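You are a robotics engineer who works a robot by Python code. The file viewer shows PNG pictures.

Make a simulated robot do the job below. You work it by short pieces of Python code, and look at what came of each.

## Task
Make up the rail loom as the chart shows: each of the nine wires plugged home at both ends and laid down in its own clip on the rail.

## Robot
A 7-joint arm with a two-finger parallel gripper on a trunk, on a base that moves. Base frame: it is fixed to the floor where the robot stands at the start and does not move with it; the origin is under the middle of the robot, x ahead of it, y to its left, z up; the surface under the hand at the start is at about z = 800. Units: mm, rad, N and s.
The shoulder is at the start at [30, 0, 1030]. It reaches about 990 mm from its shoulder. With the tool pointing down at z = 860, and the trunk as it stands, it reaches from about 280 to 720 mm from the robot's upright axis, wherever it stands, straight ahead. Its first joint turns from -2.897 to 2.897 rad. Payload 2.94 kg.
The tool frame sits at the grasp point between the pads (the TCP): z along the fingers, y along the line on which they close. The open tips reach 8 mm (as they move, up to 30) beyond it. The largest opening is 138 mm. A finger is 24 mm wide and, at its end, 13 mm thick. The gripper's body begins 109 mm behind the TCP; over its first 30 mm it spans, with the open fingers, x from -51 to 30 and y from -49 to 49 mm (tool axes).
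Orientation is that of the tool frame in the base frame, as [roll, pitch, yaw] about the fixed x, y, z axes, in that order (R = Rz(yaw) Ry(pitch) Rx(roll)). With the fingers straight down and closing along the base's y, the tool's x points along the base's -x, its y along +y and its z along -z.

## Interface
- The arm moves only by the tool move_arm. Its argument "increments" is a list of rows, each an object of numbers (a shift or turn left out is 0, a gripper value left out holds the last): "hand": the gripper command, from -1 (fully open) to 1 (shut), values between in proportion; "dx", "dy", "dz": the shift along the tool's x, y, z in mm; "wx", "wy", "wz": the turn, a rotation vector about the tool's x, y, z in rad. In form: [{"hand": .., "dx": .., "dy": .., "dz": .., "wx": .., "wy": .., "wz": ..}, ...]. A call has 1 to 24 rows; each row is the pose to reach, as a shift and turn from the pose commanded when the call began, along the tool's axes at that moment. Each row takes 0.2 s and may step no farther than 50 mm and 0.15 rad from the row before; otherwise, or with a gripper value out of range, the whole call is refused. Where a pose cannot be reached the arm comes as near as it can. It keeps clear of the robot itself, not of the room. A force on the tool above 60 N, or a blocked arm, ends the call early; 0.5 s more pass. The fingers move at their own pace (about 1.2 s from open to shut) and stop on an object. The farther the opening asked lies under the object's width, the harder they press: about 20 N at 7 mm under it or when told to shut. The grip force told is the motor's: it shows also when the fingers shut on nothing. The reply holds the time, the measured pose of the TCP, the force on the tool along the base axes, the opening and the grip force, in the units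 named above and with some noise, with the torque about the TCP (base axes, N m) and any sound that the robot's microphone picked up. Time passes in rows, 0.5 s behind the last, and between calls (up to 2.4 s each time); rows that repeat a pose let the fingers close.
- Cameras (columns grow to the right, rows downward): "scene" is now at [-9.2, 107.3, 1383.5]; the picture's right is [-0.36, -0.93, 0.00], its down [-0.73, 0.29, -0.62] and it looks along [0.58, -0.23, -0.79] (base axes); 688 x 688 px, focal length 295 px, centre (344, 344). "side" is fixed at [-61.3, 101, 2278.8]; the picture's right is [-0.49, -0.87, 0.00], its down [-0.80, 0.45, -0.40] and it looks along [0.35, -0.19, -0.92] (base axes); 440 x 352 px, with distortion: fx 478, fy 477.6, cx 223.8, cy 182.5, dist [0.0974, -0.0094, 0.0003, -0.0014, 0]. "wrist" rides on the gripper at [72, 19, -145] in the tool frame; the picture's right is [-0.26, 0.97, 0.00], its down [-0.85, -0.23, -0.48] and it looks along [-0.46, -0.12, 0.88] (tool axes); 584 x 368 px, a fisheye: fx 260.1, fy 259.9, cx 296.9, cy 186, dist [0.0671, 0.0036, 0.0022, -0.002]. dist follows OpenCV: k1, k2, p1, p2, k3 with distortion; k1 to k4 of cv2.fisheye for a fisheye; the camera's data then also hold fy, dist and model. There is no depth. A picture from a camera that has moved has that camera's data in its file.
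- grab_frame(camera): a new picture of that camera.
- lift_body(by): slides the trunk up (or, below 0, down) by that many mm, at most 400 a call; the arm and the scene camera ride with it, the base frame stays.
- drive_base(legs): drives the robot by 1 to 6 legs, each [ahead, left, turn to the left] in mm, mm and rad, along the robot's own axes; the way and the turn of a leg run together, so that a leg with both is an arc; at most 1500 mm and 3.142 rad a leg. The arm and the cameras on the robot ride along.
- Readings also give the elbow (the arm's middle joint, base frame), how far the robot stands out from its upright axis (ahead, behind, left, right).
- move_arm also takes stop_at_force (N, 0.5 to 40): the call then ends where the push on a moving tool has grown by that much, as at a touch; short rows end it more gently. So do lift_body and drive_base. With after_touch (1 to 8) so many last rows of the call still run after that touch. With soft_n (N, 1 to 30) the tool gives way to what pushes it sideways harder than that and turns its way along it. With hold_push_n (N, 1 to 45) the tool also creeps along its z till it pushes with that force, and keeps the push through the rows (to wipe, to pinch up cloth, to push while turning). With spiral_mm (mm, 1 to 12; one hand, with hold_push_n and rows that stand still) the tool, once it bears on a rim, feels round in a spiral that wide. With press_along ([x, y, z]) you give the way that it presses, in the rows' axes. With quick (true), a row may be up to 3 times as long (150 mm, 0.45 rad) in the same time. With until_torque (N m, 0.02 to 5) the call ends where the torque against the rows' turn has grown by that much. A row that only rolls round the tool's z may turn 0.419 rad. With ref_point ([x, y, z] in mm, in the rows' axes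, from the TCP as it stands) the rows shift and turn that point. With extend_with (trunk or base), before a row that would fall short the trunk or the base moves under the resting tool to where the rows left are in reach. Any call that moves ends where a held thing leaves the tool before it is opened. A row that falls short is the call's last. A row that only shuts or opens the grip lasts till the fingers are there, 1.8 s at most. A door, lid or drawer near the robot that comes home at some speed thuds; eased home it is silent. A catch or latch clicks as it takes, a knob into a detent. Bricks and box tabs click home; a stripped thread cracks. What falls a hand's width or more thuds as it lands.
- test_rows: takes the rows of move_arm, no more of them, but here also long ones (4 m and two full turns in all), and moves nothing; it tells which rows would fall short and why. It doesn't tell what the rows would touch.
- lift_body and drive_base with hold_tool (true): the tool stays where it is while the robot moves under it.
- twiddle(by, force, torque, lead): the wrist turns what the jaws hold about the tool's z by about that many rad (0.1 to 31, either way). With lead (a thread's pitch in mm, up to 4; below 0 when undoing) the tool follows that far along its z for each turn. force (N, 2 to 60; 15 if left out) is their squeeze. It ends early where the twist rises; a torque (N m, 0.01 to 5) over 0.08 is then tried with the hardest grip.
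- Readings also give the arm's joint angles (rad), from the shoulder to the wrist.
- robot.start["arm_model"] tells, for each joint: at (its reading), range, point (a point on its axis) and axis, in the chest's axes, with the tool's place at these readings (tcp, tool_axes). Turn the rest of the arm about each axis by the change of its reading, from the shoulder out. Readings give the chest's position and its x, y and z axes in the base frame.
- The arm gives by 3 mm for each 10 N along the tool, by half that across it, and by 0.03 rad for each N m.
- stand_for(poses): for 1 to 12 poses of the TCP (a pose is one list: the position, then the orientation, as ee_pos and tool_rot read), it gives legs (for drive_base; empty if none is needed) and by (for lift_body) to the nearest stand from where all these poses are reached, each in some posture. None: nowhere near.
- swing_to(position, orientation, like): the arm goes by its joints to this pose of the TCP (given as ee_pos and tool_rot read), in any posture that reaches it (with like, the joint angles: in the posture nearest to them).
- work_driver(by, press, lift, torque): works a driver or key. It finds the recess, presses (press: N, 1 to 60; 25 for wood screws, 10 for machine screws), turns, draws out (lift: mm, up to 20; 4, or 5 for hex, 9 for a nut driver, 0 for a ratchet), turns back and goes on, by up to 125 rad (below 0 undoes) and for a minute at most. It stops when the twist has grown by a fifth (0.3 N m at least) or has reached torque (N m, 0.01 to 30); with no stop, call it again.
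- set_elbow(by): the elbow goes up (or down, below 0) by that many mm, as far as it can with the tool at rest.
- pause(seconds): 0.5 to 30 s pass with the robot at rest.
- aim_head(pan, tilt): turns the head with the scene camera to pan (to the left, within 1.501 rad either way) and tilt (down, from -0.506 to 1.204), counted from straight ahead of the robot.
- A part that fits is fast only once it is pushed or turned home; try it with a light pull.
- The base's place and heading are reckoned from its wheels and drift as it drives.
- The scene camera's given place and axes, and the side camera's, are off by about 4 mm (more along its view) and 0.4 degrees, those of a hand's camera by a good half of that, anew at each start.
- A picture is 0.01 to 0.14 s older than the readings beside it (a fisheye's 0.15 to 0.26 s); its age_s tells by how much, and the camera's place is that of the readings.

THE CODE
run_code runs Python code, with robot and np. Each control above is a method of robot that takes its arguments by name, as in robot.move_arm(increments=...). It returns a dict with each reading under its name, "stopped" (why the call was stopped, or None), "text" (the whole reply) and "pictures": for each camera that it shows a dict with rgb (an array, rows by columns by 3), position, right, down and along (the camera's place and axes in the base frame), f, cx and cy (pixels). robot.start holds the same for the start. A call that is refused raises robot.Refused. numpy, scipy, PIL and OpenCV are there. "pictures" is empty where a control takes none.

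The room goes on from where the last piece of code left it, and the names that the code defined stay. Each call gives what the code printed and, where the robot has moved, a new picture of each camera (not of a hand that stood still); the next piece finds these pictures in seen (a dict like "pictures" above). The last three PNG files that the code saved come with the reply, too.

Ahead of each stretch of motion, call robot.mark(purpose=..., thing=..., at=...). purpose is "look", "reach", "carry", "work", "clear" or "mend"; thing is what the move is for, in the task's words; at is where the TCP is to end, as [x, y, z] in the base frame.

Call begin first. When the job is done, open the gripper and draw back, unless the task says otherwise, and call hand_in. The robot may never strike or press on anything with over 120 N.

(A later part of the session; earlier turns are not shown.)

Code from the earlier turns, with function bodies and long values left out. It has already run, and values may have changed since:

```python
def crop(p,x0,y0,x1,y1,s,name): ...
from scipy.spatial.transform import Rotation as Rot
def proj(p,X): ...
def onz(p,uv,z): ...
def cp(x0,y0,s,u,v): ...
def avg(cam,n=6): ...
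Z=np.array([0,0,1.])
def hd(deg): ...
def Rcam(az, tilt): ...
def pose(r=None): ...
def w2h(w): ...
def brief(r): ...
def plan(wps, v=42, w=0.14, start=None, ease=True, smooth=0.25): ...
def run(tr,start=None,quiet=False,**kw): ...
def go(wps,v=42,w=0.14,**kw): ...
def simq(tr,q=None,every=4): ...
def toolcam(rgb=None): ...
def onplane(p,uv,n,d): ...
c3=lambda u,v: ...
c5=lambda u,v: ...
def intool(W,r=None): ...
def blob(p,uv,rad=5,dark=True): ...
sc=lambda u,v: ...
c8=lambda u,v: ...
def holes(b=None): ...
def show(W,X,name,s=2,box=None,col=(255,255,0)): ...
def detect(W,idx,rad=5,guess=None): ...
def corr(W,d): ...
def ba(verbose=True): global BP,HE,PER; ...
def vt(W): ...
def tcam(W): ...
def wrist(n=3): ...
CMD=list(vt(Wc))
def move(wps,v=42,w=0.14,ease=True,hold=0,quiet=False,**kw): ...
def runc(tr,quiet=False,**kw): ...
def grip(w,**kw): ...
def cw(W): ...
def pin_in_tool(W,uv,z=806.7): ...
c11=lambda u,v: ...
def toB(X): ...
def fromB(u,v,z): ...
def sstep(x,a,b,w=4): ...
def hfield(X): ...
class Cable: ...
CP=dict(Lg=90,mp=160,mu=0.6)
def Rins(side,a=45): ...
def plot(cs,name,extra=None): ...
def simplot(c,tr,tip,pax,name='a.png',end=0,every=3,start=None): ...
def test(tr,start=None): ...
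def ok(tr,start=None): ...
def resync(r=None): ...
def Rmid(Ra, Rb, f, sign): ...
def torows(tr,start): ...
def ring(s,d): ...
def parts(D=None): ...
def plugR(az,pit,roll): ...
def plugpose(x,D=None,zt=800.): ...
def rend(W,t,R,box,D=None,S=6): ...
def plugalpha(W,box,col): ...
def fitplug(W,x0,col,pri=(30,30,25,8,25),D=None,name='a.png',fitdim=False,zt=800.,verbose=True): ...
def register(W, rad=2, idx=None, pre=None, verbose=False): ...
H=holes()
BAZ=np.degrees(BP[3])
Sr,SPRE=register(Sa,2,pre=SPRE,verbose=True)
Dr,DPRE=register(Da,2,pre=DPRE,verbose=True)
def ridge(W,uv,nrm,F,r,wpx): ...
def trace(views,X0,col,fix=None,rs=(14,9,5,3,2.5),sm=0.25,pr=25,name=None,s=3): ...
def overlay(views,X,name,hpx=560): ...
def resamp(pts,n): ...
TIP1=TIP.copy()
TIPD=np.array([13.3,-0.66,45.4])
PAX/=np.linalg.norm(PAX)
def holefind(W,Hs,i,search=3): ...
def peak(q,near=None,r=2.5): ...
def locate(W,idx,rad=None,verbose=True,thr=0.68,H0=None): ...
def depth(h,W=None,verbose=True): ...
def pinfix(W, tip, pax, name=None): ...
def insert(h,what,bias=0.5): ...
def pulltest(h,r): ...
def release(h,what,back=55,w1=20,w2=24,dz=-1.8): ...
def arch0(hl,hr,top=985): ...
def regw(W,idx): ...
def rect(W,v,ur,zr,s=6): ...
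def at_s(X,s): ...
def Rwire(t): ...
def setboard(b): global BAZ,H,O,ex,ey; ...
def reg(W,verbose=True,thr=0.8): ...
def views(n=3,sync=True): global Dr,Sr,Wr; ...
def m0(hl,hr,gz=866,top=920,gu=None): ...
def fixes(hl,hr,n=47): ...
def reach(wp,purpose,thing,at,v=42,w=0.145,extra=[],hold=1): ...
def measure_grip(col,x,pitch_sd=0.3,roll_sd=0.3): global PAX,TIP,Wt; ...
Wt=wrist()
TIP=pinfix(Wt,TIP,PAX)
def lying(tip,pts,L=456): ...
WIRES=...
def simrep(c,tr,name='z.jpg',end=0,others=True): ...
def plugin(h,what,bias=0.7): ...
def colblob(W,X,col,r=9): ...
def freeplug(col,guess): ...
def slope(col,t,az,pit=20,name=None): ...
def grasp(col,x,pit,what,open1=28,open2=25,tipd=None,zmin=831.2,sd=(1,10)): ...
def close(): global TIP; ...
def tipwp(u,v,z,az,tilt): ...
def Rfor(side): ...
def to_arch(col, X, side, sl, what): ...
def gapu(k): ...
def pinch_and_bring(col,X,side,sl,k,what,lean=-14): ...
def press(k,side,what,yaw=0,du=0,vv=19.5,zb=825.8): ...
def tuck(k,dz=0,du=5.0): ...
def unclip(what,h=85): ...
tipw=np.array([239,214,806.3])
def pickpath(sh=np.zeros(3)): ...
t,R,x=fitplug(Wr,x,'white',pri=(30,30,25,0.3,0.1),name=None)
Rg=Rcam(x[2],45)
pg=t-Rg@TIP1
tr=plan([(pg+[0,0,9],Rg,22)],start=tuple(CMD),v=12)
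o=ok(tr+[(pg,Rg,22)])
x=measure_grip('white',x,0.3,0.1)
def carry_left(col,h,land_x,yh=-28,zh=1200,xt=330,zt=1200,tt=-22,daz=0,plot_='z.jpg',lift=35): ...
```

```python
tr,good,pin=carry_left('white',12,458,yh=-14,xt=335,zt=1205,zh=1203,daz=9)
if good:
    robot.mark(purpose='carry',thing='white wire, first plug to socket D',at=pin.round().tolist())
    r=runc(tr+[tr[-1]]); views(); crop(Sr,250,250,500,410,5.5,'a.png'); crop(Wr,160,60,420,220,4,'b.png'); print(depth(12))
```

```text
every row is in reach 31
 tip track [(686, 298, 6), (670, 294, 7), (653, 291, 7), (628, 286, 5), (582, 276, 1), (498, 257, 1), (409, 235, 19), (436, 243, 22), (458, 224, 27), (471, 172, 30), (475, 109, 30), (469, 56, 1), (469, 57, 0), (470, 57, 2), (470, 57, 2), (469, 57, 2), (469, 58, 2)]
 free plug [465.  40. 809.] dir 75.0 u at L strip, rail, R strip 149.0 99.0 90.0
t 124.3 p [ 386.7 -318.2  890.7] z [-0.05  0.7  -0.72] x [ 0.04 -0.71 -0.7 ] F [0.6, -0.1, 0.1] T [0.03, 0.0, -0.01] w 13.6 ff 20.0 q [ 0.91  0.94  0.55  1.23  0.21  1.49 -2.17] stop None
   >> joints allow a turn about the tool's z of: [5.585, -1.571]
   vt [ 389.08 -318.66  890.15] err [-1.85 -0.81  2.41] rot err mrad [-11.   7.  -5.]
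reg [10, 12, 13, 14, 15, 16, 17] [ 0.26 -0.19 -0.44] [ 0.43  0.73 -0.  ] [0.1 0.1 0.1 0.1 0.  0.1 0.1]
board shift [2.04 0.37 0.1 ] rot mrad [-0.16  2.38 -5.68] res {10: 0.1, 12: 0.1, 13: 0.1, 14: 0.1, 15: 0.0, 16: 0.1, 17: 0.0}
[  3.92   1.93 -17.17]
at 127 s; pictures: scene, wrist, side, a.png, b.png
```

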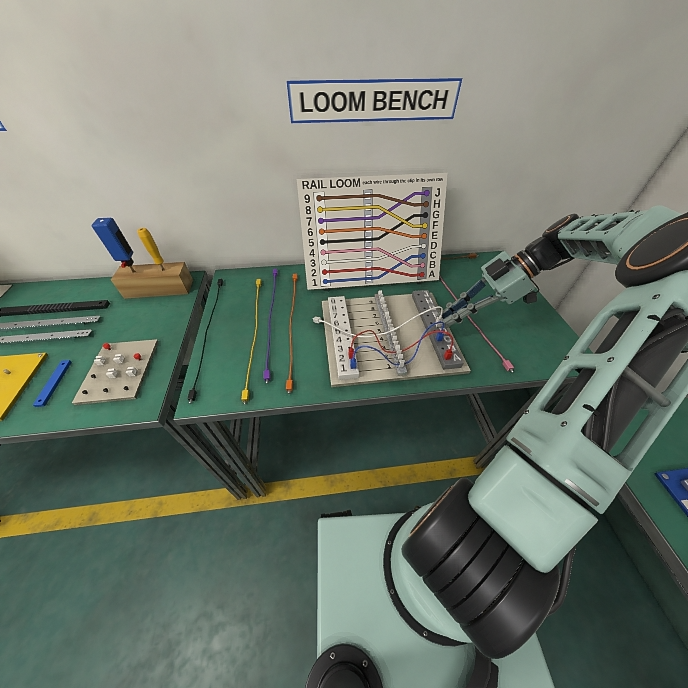

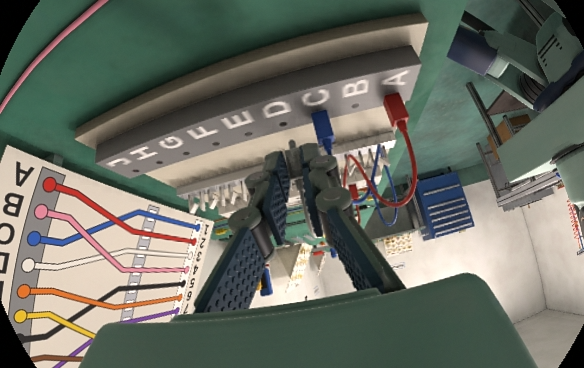

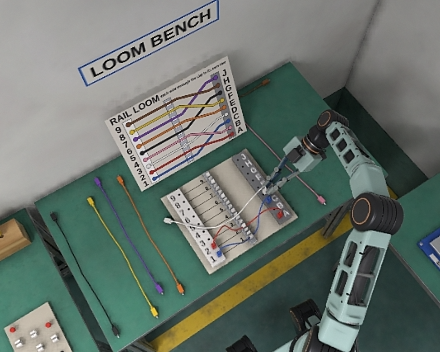

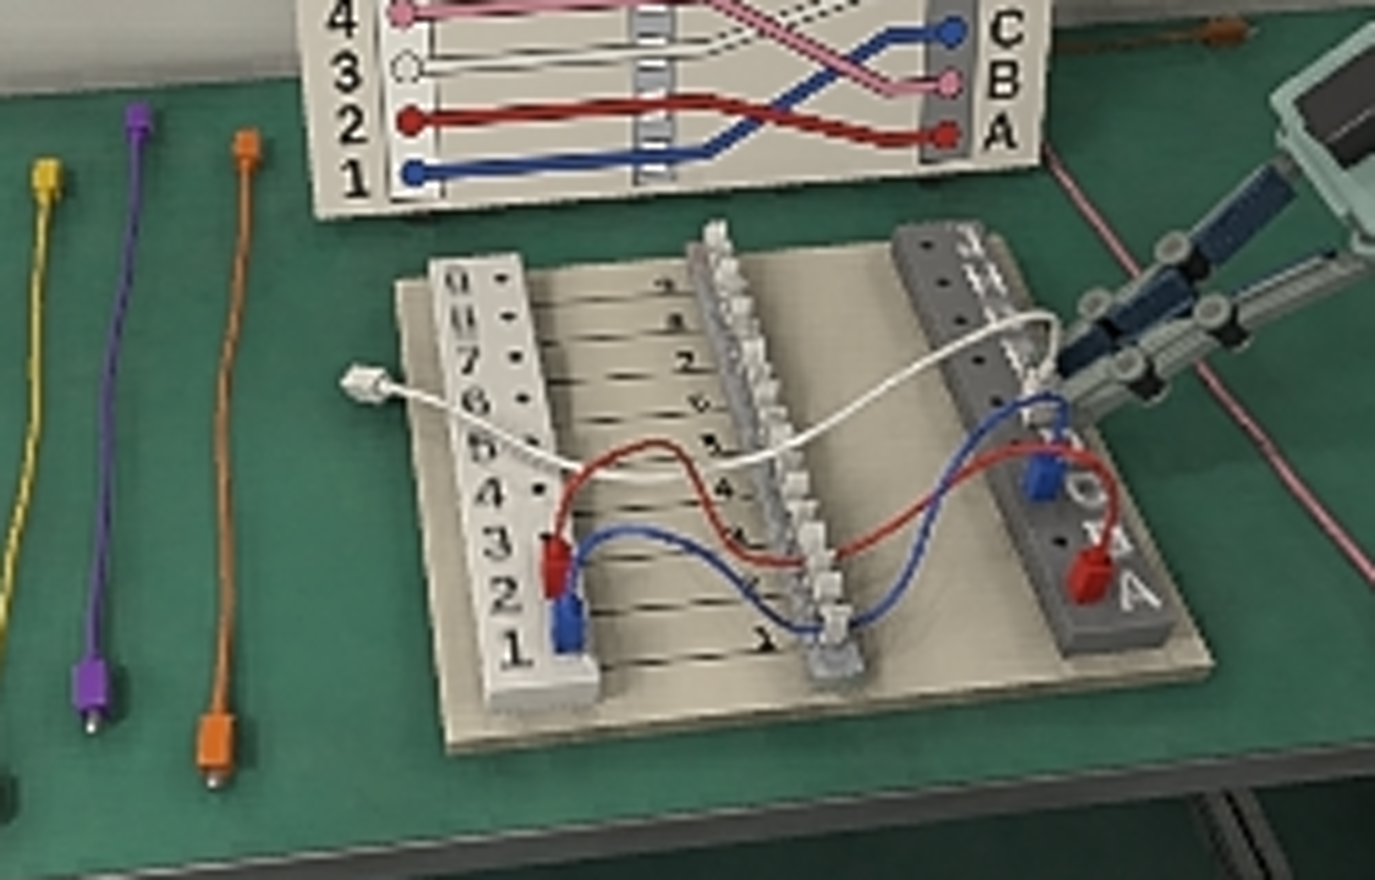

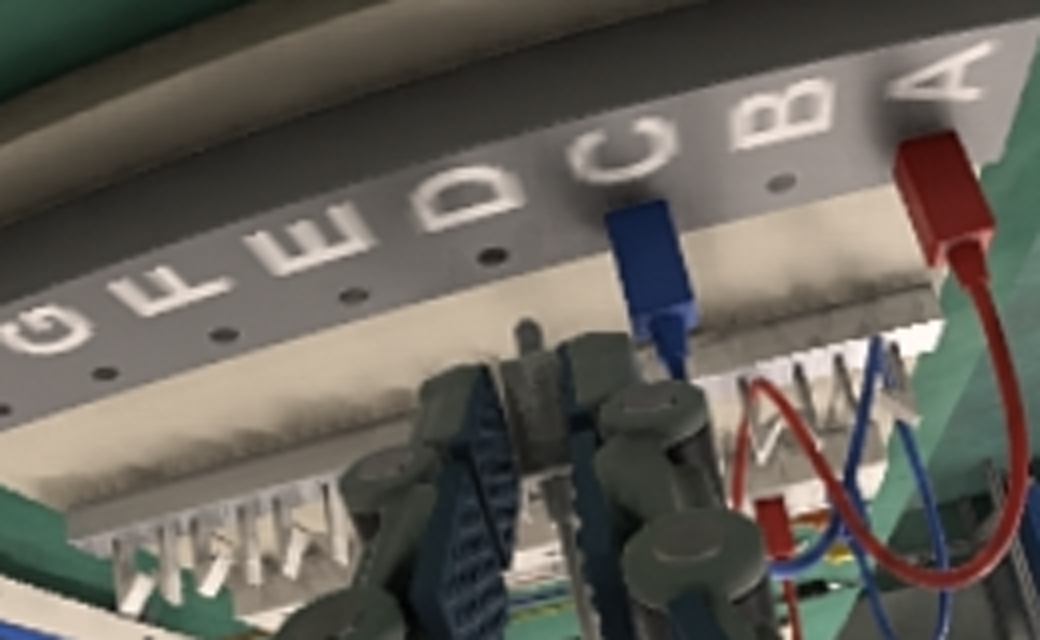

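```python
def lay0(h,uend,bulge=-40,side='L'):
    u0=30*(h%9); f=(lambda u,v,z:fromB(u,v,z)) if side=='L' else (lambda u,v,z:fromB(u,-230-v,z)); U=lambda q,b:u0+(uend-u0)*q+bulge*b
    return resamp([f(u0,-230,821.7),f(u0,-230,843),f(u0,-230,865),f(u0,-218,893),f(U(.15,.5),-175,887),f(U(.35,1),-115,852),f(U(.55,.9),-50,830),f(U(.75,.5),10,833),f(U(.88,.15),55,824),f(uend,100,806)],61)
good=plugin(12,'white wire, plug into socket D',bias=0.3)
if good:
    X,cnt=trace([Sr,Dr],lay0(12,190),'white',fix={0:H[12]-9*Z,2:H[12]+6*Z},rs=(20,14,9,5,3,2.5),sm=0.5,name='b.png'); print(np.c_[toB(X),cnt.T][18::3].round(0).tolist())
    c=freeplug('white',fromB(190,80,812))
```

```text
board shift [2.04 0.38 0.09] rot mrad [-0.16  2.4  -5.62] res {10: 0.1, 12: 0.1, 13: 0.1, 14: 0.1, 15: 0.0, 16: 0.1, 17: 0.0}
d [  3.95   1.63 -17.17]
t 129.3 p [ 391.4 -317.6  864.1] z [-0.05  0.71 -0.71] x [ 0.05 -0.7  -0.71] F [-3.1, -1.4, 13.2] T [0.25, 0.1, 0.07] w 13.6 ff 19.6 q [ 0.9   1.    0.54  1.22  0.2   1.46 -2.19] stop None
   >> joints allow a turn about the tool's z of: [5.585, -1.571]
   >> heard: snap
   vt [ 392.68 -319.62  863.69] err [-0.46 -2.62  6.94] rot err mrad [12. -6.  7.]
snap True depth [0.13 1.23 9.33]
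t 130.0 p [ 391.5 -317.3  864.4] z [-0.06  0.7  -0.71] x [ 0.05 -0.71 -0.7 ] F [-2.4, 0.6, -1.5] T [0.0, 0.02, 0.06] w 13.6 ff 20.1 q [ 0.9   0.99  0.54  1.23  0.2   1.45 -2.18] stop None
   >> joints allow a turn about the tool's z of: [5.585, -1.571]
   vt [ 391.9  -316.85  865.16] err [-1.24  0.16  0.86] rot err mrad [ 3. -2.  5.]
pull -1.5 depth [0.18 1.31 9.25]
CHECK
at 130 s; pictures: scene, wrist, side, a.png
```

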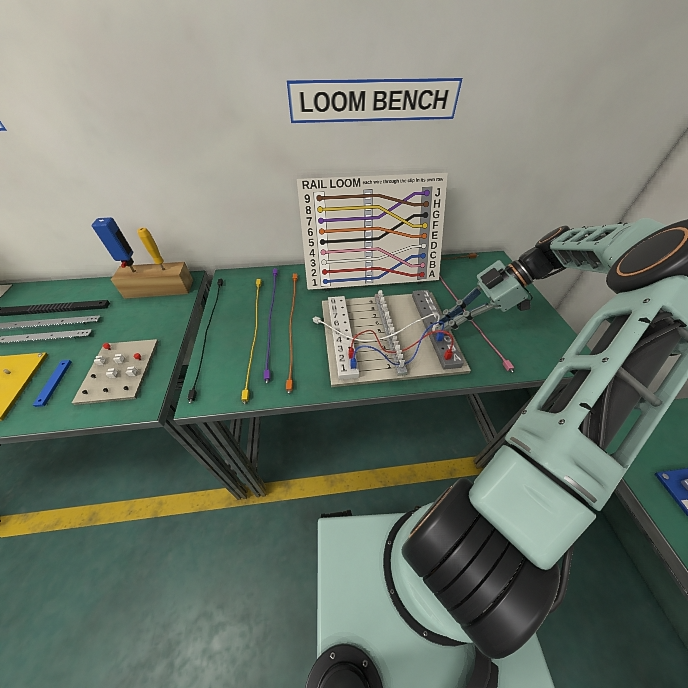

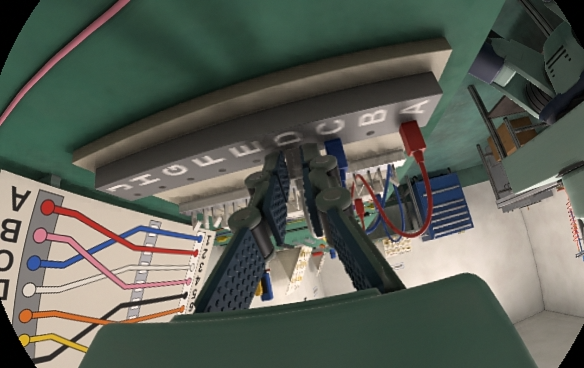

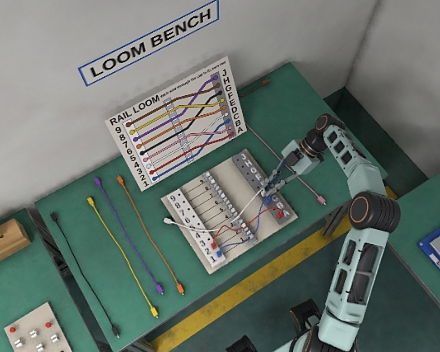

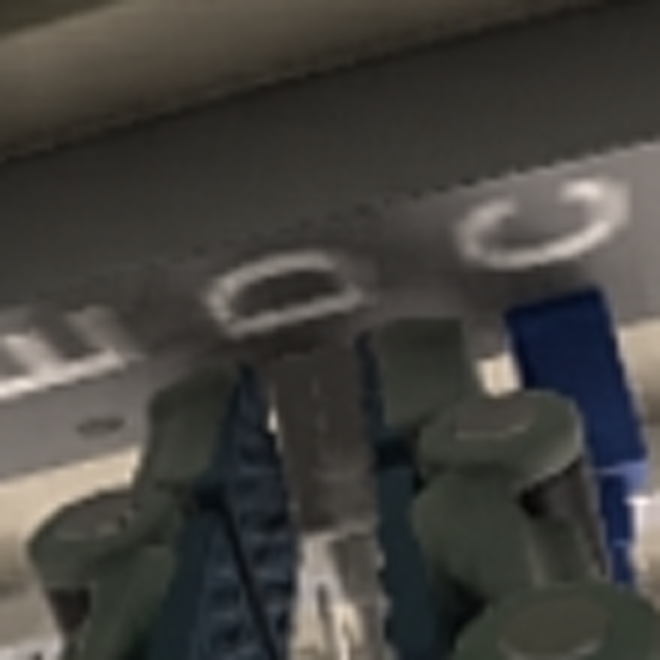

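```python
r=move([(CMD[0]+2.2*Z,CMD[1])],v=4,ease=False,hold=1); d=depth(12,verbose=False); print(d)
def pulltest(h,r):
    up=9.7 if not r['stopped'] else float(np.clip(r['ft_force'][2]*0.4+2.0,2,10))
    r=move([(CMD[0]+up*Z,CMD[1])],v=4,ease=False,hold=1,quiet=True); d=depth(h,verbose=False); print('pull',r['ft_force'],'depth',d); return r,d
if d[2]>8.5 and r['ft_force'][2]<-3:
    release(12,'white wire, plug in socket D',dz=-2.2); views()
    X,cnt=trace([Sr,Dr],lay0(12,190),'white',fix={0:H[12]-9*Z,2:H[12]+6*Z},rs=(20,14,9,5,3,2.5),sm=0.5,name='b.png'); print(np.c_[toB(X),cnt.T][18::3].round(0).tolist())
    c=freeplug('white',fromB(190,80,812))
```

```text
t 130.5 p [ 391.4 -317.2  864.5] z [-0.05  0.7  -0.72] x [ 0.05 -0.71 -0.7 ] F [-1.1, 0.8, -6.9] T [-0.18, 0.03, 0.02] w 13.6 ff 19.9 q [ 0.9   0.98  0.54  1.23  0.2   1.45 -2.18] stop None
   >> joints allow a turn about the tool's z of: [5.585, -1.571]
   vt [ 392.9  -315.56  865.23] err [-0.24  1.45 -1.26] rot err mrad [-1. -5.  3.]
[0.17 1.63 9.15]
t 132.3 p [ 395.8 -354.3  903.1] z [-0.05  0.7  -0.71] x [ 0.05 -0.71 -0.7 ] F [-0.6, -0.1, -0.6] T [0.0, -0.02, 0.04] w 24.4 ff 0.1 q [ 0.91  1.01  0.54  1.05  0.19  1.61 -2.17] stop None
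   >> joints allow a turn about the tool's z of: [5.585, -1.396]
   vt [ 397.91 -353.9   903.79] err [1.96 1.49 0.2 ] rot err mrad [ 4. -4.  2.]
reg [5, 10, 13, 14, 15, 16, 17] [ 0.35 -1.02 -2.59] [ 0.93  1.63 -1.69] [0.1 0.1 0.1 0.1 0.2 0.  0. ]
[[76.0, -162.0, 887.0, 1.0, 1.0], [70.0, -140.0, 877.0, 1.0, 1.0], [71.0, -123.0, 859.0, 1.0, 1.0], [82.0, -110.0, 838.0, 1.0, 1.0], [97.0, -97.0, 820.0, 1.0, 1.0], [111.0, -79.0, 814.0, 0.0, 0.0], [117.0, -55.0, 817.0, 0.0, 1.0], [121.0, -31.0, 826.0, 0.0, 1.0], [132.0, -13.0, 835.0, 1.0, 1.0], [144.0, 3.0, 837.0, 1.0, 1.0], [152.0, 23.0, 830.0, 1.0, 1.0], [159.0, 43.0, 820.0, 1.0, 0.0], [172.0, 59.0, 813.0, 1.0, 1.0], [190.0, 75.0, 808.0, 0.0, 0.0], [212.0, 91.0, 803.0, 0.0, 0.0]]
plug centre scene [463.51  13.73 813.  ] side [469.21  -7.62 813.  ]
at 132 s; pictures: scene, wrist, side, b.png
```

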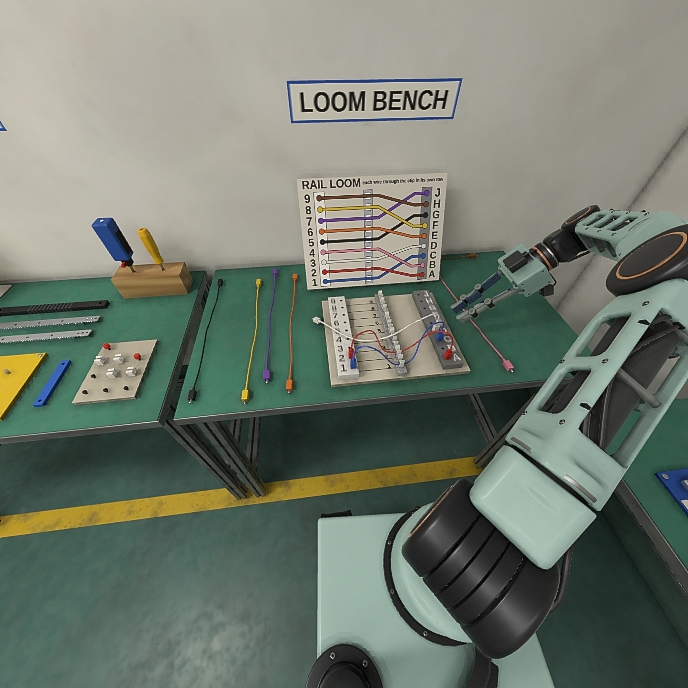

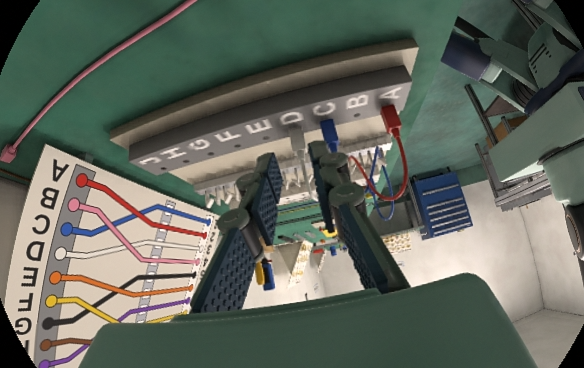

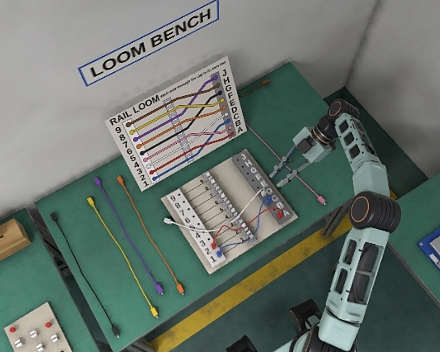

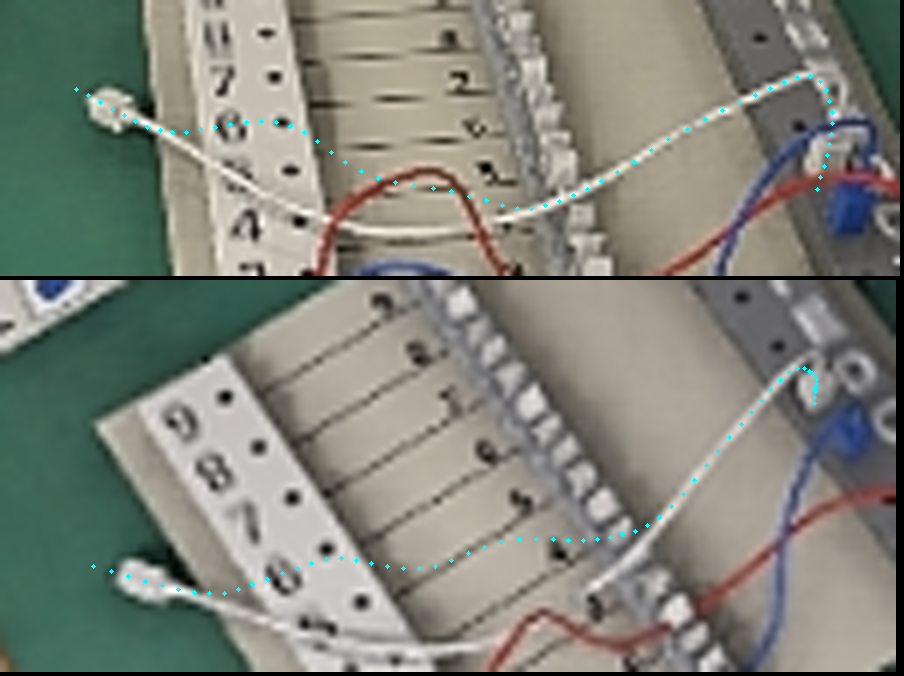

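```python
def scene_pt(u,v,z): return onz(Sr,(u,v),z)
c=(onz(Sr,(317.3,320.3),813)+onz(Dr,(167.3,220.7),813))/2; print(onz(Sr,(317.3,320.3),813),onz(Dr,(167.3,220.7),813),toB(c))
def to_second(col,c,az,pit,side,what,zt=1000):
    # side: strip where the second plug goes
    global tipw
    Rg=Rcam(az,45-pit); tipw=c+plugR(az,pit,0)@[21,0,0]; pg=tipw-Rg@TIPD; pre=pg-48*Rg[:,2]; Ra=CMD[1]; sg=1 if side=='L' else -1; p0=CMD[0]; zz=Rg[:,2]
    wp=[(p0+[(pre[0]-p0[0])*0.1,sg*35,zt-15-p0[2]],Rmid(Ra,Rg,0.2,sg),28),(np.r_[((p0+pre)/2)[:2],zt],Rmid(Ra,Rg,0.55,sg),32),(pre-48*zz,Rmid(Ra,Rg,0.88,sg),34),(pre,Rg,34)]
    r=reach(wp,'reach',what,pg,extra=[(pg,Rg,30)])
    if r:
        views(); crop(Wr,200,70,400,290,4,'a.png'); return fitplug(Wr,np.r_[tipw[:2],az,pit,0],col,pri=(30,30,25,6,25),name='b.png')
t,R,x=to_second('white',c,52,20,'L','white wire, second plug')
```

```text
[461.6   16.01 813.  ] [466.56  19.66 813.  ] [[185.72  73.76 813.  ]]
t 139.2 p [448.2  -7.5 884.9] z [ 0.26  0.33 -0.91] x [0.56 0.71 0.42] F [-0.4, -1.2, 0.0] T [-0.01, 0.0, -0.02] w 33.3 ff 0.0 q [-0.16  0.48 -0.05  1.8   0.58  0.62  1.93] stop None
   >> joints allow a turn about the tool's z of: [1.222, -6.283]
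   vt [447.13  -6.92 885.44] err [2.1 0.7 0.6] rot err mrad [-2.  2. -8.]
reg [4, 7, 8, 15, 16, 17] [0.44 0.5  0.79] [-0.55 -1.81 -4.03] [0.1 0.  0.  0.  0.1 0.2]
plug tip [483.34  30.23 801.51] az,pitch,roll [37.11 26.26 -5.16] dims [] cost 0.13
at 139 s; pictures: scene, wrist, side, a.png, b.png
```

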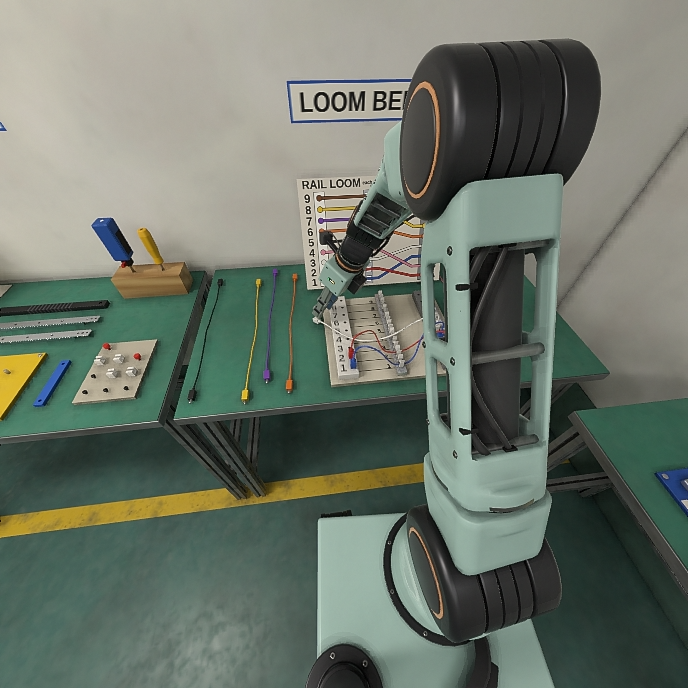

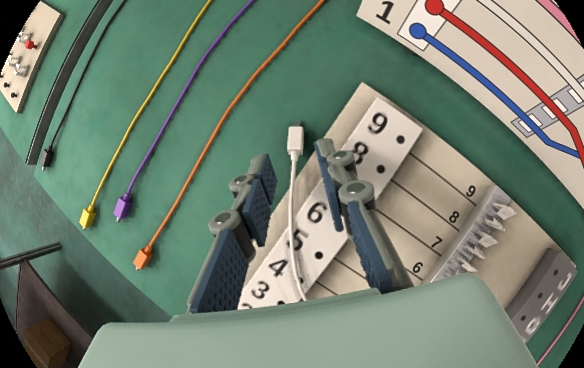

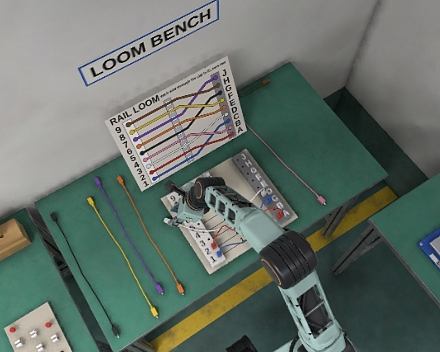

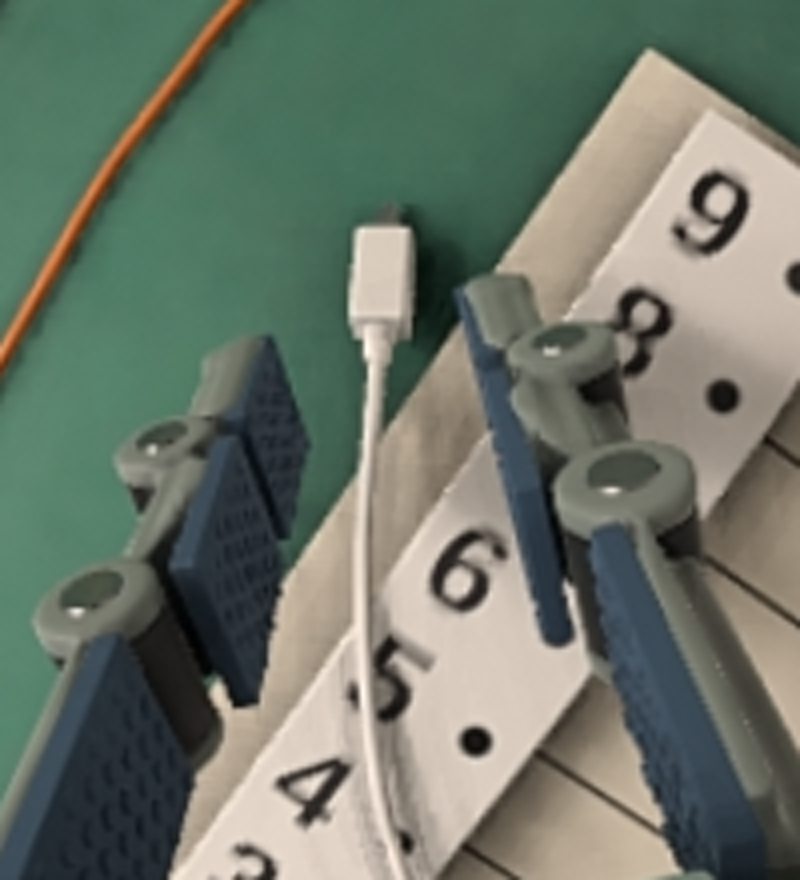

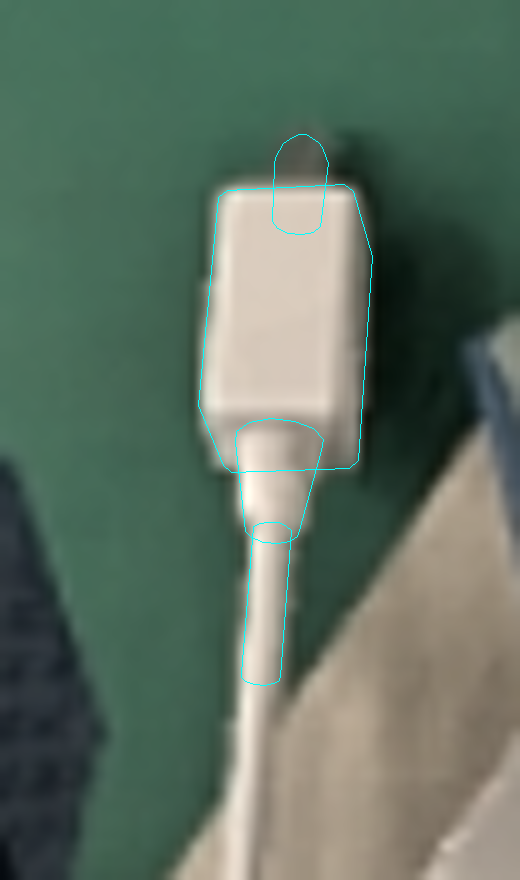

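```python
c4=lambda u,v:cp(200,70,4,u,v)
print('board edge',toB(onz(Wr,[c4(650,48),c4(500,265),c4(290,570)],809)),'strip edge',toB(onz(Wr,[c4(708,112),c4(440,497),c4(362,610)],830.7)))
Rg=Rcam(x[2],45-24); pg=t-Rg@TIPD; print(toB(pg+np.array([[-12,y,29.5] for y in (-24,-11,11,24)]+[[12,24,29.5],[-13,32,-4]])@Rg.T))
```

```text
board edge [[270.15  54.39 809.  ]
 [208.16  54.74 809.  ]
 [122.27  55.37 809.  ]] strip edge [[257.73  35.46 830.7 ]
 [159.38  36.43 830.7 ]
 [129.93  36.35 830.7 ]]
[[168.5   88.32 807.29]
 [175.6   77.43 807.29]
 [187.61  59.   807.29]
 [194.7   48.11 807.29]
 [213.48  60.34 815.89]
 [188.23  34.34 838.2 ]]
at 139 s; pictures: none, as the robot has not moved
```

```python
def grasp(col,x,pit,what,open1=28,open2=25,tipd=None,sd=(1,10),roll=0,back=16):
    tipd=TIPD if tipd is None else tipd
    x=np.array(x,float); x[3]=pit; t,R,x=fitplug(Wr,x,col,pri=(30,30,25)+tuple(sd),name=None); x[3]=pit
    Rg=Rcam(x[2],45-pit); a=plugR(x[2],pit,0)[:,0]; Rg=Rot.from_rotvec(a*np.radians(roll)).as_matrix()@Rg; pg=t-Rg@tipd
    low=min((pg+Rg@[-12,y,29.5])[2] for y in (-24,24))
    if low<801.6: pg[2]+=801.6-low
    print('apex',toB(pg+np.array([[-12,y,29.5] for y in (-24,-11,11,24)])@Rg.T).round(0).tolist())
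    mid=pg-back*Rg[:,2] if pit>=5 else pg+14*Z-3*hd(x[2])
    tr=plan([(mid,Rg,open1),(pg,Rg,open2)],start=tuple(CMD),v=18,w=0.12); o=ok(tr)
    if not o[0]: print('NOT RUN',o[1]); return None
    robot.mark(purpose='reach',thing=what,at=pg.round().tolist())
    r=runc(tr+[tr[-1]])
    x=measure_grip(col,x,*sd); crop(Wt,240,100,360,220,5,'b.png'); return x
a=plugR(x[2],24,0)[:,0]; sgn=np.sign(np.cross(a,Rg[:,1])[2]); print(sgn)
x=grasp('white',x,24,'white wire, second plug',open1=24,open2=22,tipd=np.array([12.2,-0.66,47.0]),roll=9*sgn)
if x is not None and 39.8<TIP@[.707,0,.707]<44 and TIP@[.707,0,-.707]>-27.5: r=close()
```

```text
-1.0
plug tip [483.56  30.31 801.85] az,pitch,roll [36.84 24.77 -5.49] dims [] cost 0.13
apex [[168.0, 87.0, 806.0], [176.0, 77.0, 808.0], [189.0, 59.0, 811.0], [197.0, 49.0, 813.0]]
t 140.6 p [458.7  17.2 840.6] z [ 0.35  0.13 -0.93] x [0.68 0.64 0.35] F [0.3, 1.1, 0.8] T [0.0, -0.01, 0.02] w 22.1 ff 0.1 q [-0.5   0.56 -0.27  1.82  0.41  0.42  2.37] stop None
   >> joints allow a turn about the tool's z of: [1.222, -6.283]
   vt [458.09  17.56 841.23] err [-0.89  1.67  0.06] rot err mrad [-0.  3. -6.]
plug tip [484.1   30.15 801.88] az,pitch,roll [36.   25.17 -7.06] dims [] cost 0.19
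tip in tool [13.17  0.24 46.96] axis [0.69 0.01 0.72] along 42.509858029691195 across -23.8932444955444
t 141.4 p [458.6  17.1 840.5] z [ 0.35  0.13 -0.93] x [0.68 0.64 0.35] F [-0.3, 0.2, 1.1] T [0.0, 0.01, 0.02] w 13.3 ff 20.3 q [-0.5   0.56 -0.27  1.82  0.41  0.41  2.37] stop None
   >> mean force: [-0.06, 0.19, 0.26]
   >> joints allow a turn about the tool's z of: [1.222, -6.283]
   vt [458.03  17.47 841.23] err [-0.95  1.58  0.05] rot err mrad [-0.  3. -6.]
pin px shift along,across 1.25 -1.13 width px 6.8 -> [14.16 -1.4  47.17]
at 141 s; pictures: scene, wrist, side, b.png
```

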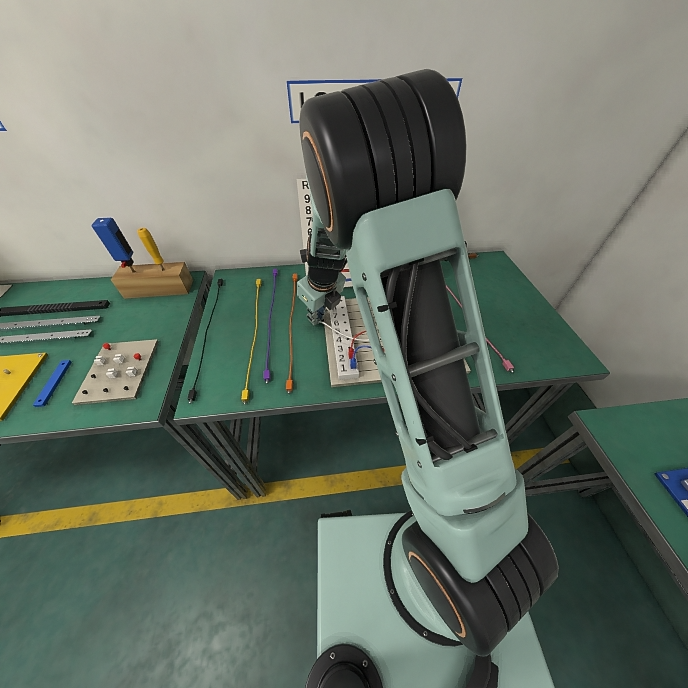

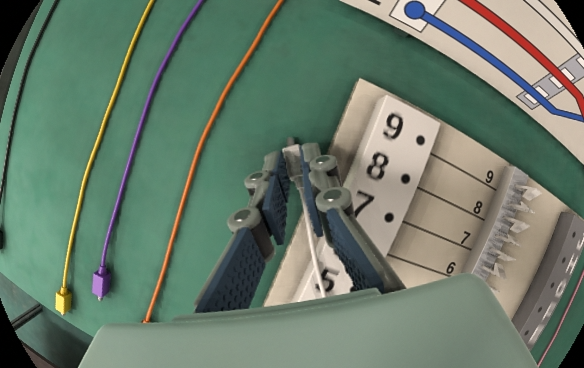

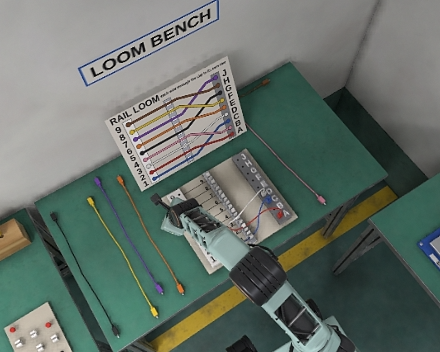

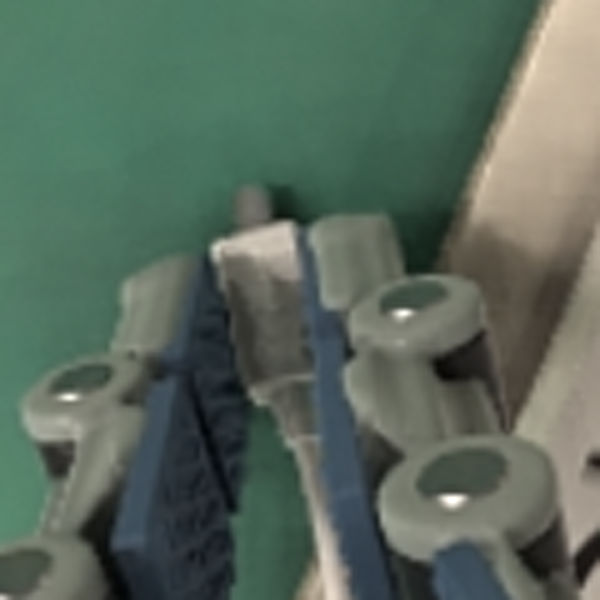

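```python
import inspect
print(CMD[0], TIP, PAX)
print([np.round(toB(h),1) for h in H[:3]])
S=avg('scene',3); show(S,'s.png') if False else None
from PIL import Image
Image.fromarray(S['rgb'].astype('uint8')).resize((1376,1376),Image.LANCZOS).save('s.png')
```

```text
[458.47  15.88 840.75] [14.16 -1.4  47.17] [0.69 0.   0.72]
[array([[  0. ,   0. , 830.7]]), array([[ 30. ,   0. , 830.7]]), array([[ 60. ,   0. , 830.7]])]
at 141 s; pictures: s.png
```

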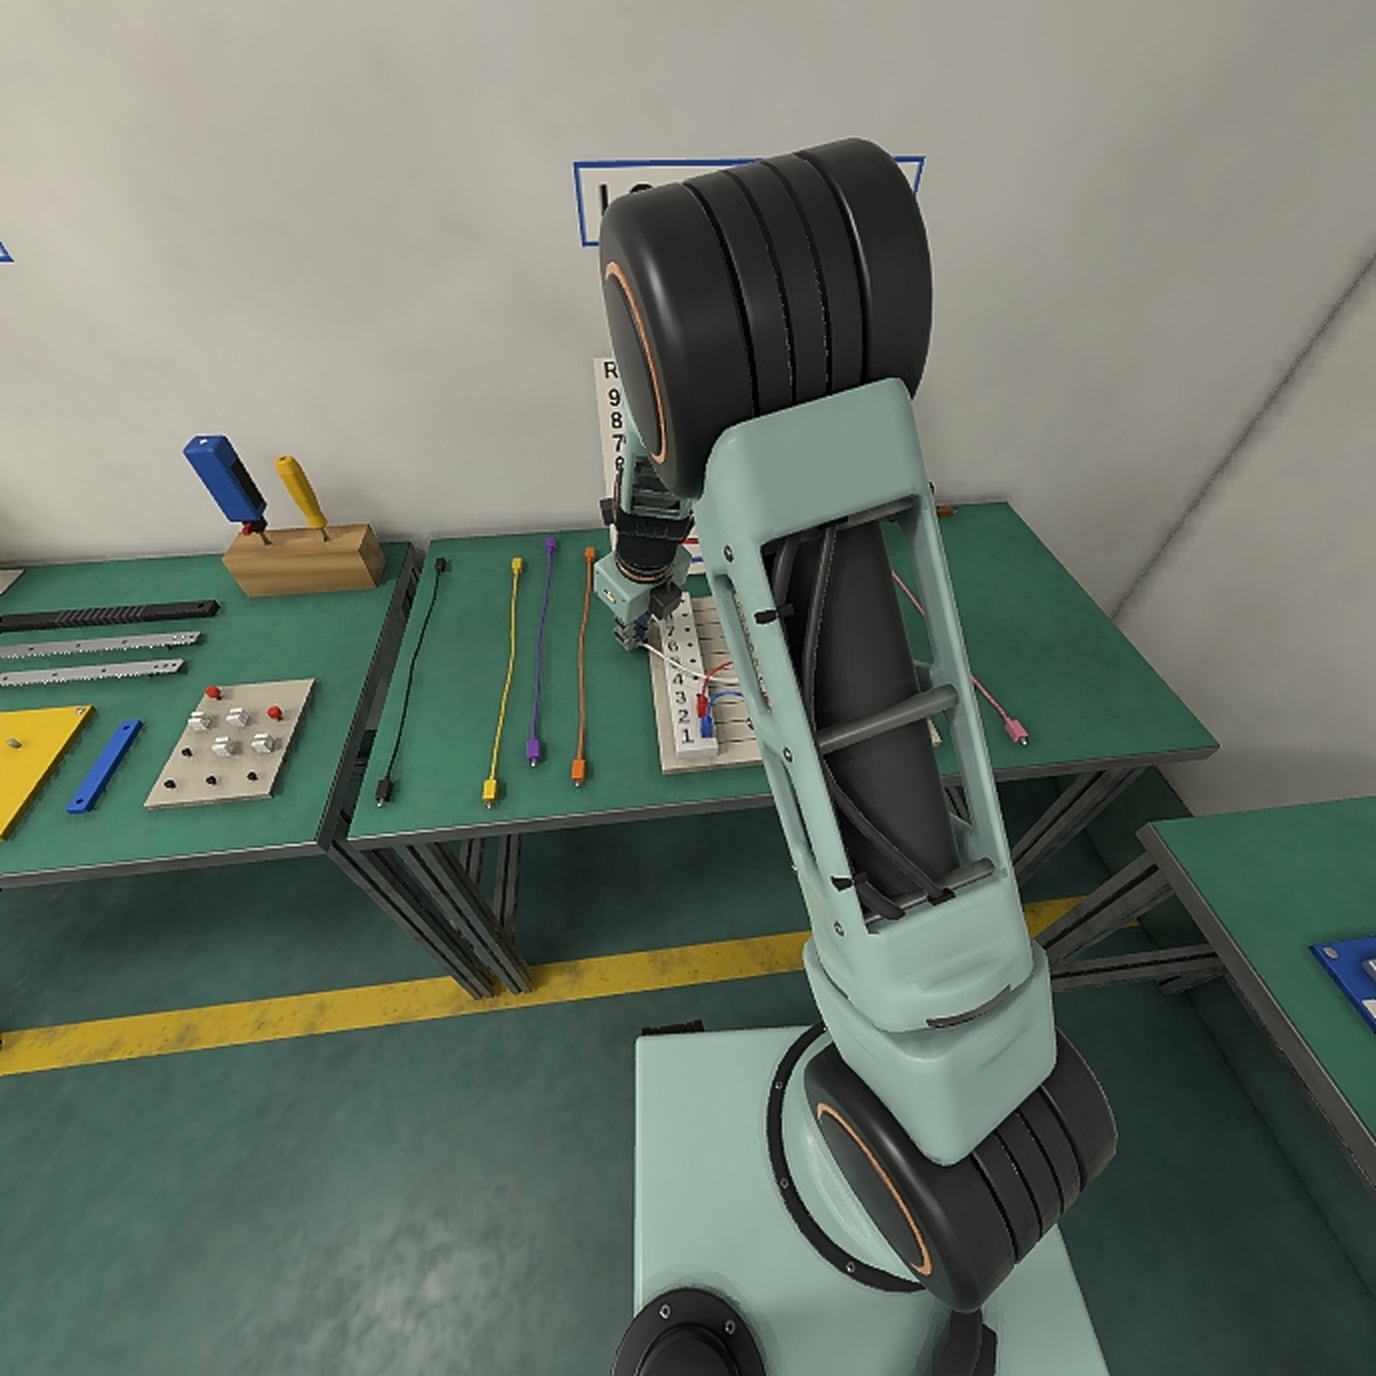

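```python
views()
Rf=Rins('L',44); pin=H[2]-Rf@TIP
wp=[tipwp(212,112,848,46,19),tipwp(200,85,945,62,2),tipwp(138,42,985,84,-26),tipwp(68,12,925,BAZ+90,-42),(pin+[0,0,15],Rf)]
for w_ in wp:
    t=w_[0]+w_[1]@TIP; print(toB(t), np.linalg.norm(t-H[12]).round())
tr=plan(wp,start=tuple(CMD),v=34,w=0.12); print(len(tr)); print(ok(tr+[(pin+[0,0,-15],Rf,0)]))
simq(tr,every=3)
c=proj(Dr,fromB(110,-100,830)[None])[0]; print(c)
crop(Dr,int(c[0])-65,int(c[1])-55,int(c[0])+65,int(c[1])+55,8,'a.png')
crop(Wr,0,0,584,368,2,'b.png')
```

```text
reg [6, 7, 8, 13, 14, 15, 16] [0.45 1.09 0.85] [ 1.   -1.92 -1.9 ] [0.1 0.1 0.1 0.3 0.4 0.1 0.2]
[[212. 112. 848.]] 364.0
[[200.  85. 945.]] 353.0
[[138.  42. 985.]] 316.0
[[ 68.  12. 925.]] 261.0
[[ 60.    0.  845.7]] 232.0
17
(True, 'every row is in reach')
0 [462.  24. 855.] [-0.48  0.56 -0.26  1.76  0.43  0.51  2.32] 0.0 0.0 wr [ 376.  -19. 1109.]
3 [471.  27. 950.] [-0.42  0.59 -0.25  1.37  0.28  1.08  2.3 ] 0.0 0.0 wr [ 441.  -10. 1218.]
6 [ 467.    9. 1008.] [-0.42  0.69 -0.21  1.01  0.05  1.49  2.22] 0.0 0.0 wr [ 471.   34. 1279.]
9 [ 434.   -5. 1032.] [-0.52  0.68 -0.19  1.   -0.2   1.64  2.11] 0.0 0.0 wr [ 447.   93. 1285.]
12 [369. -24. 998.] [-0.69  0.56 -0.2   1.42 -0.45  1.51  2.17] 0.0 0.0 wr [ 366.  138. 1217.]
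15 [344. -40. 906.] [-0.76  0.64 -0.21  1.64 -0.55  1.32  2.33] 0.0 0.0 wr [ 331.  147. 1103.]
16 [344. -42. 889.] [-0.77  0.67 -0.22  1.65 -0.55  1.29  2.35] 0.0 0.0 wr [ 330.  146. 1085.]
[226.19 209.87]
at 141 s; pictures: scene, wrist, side, a.png, b.png
```

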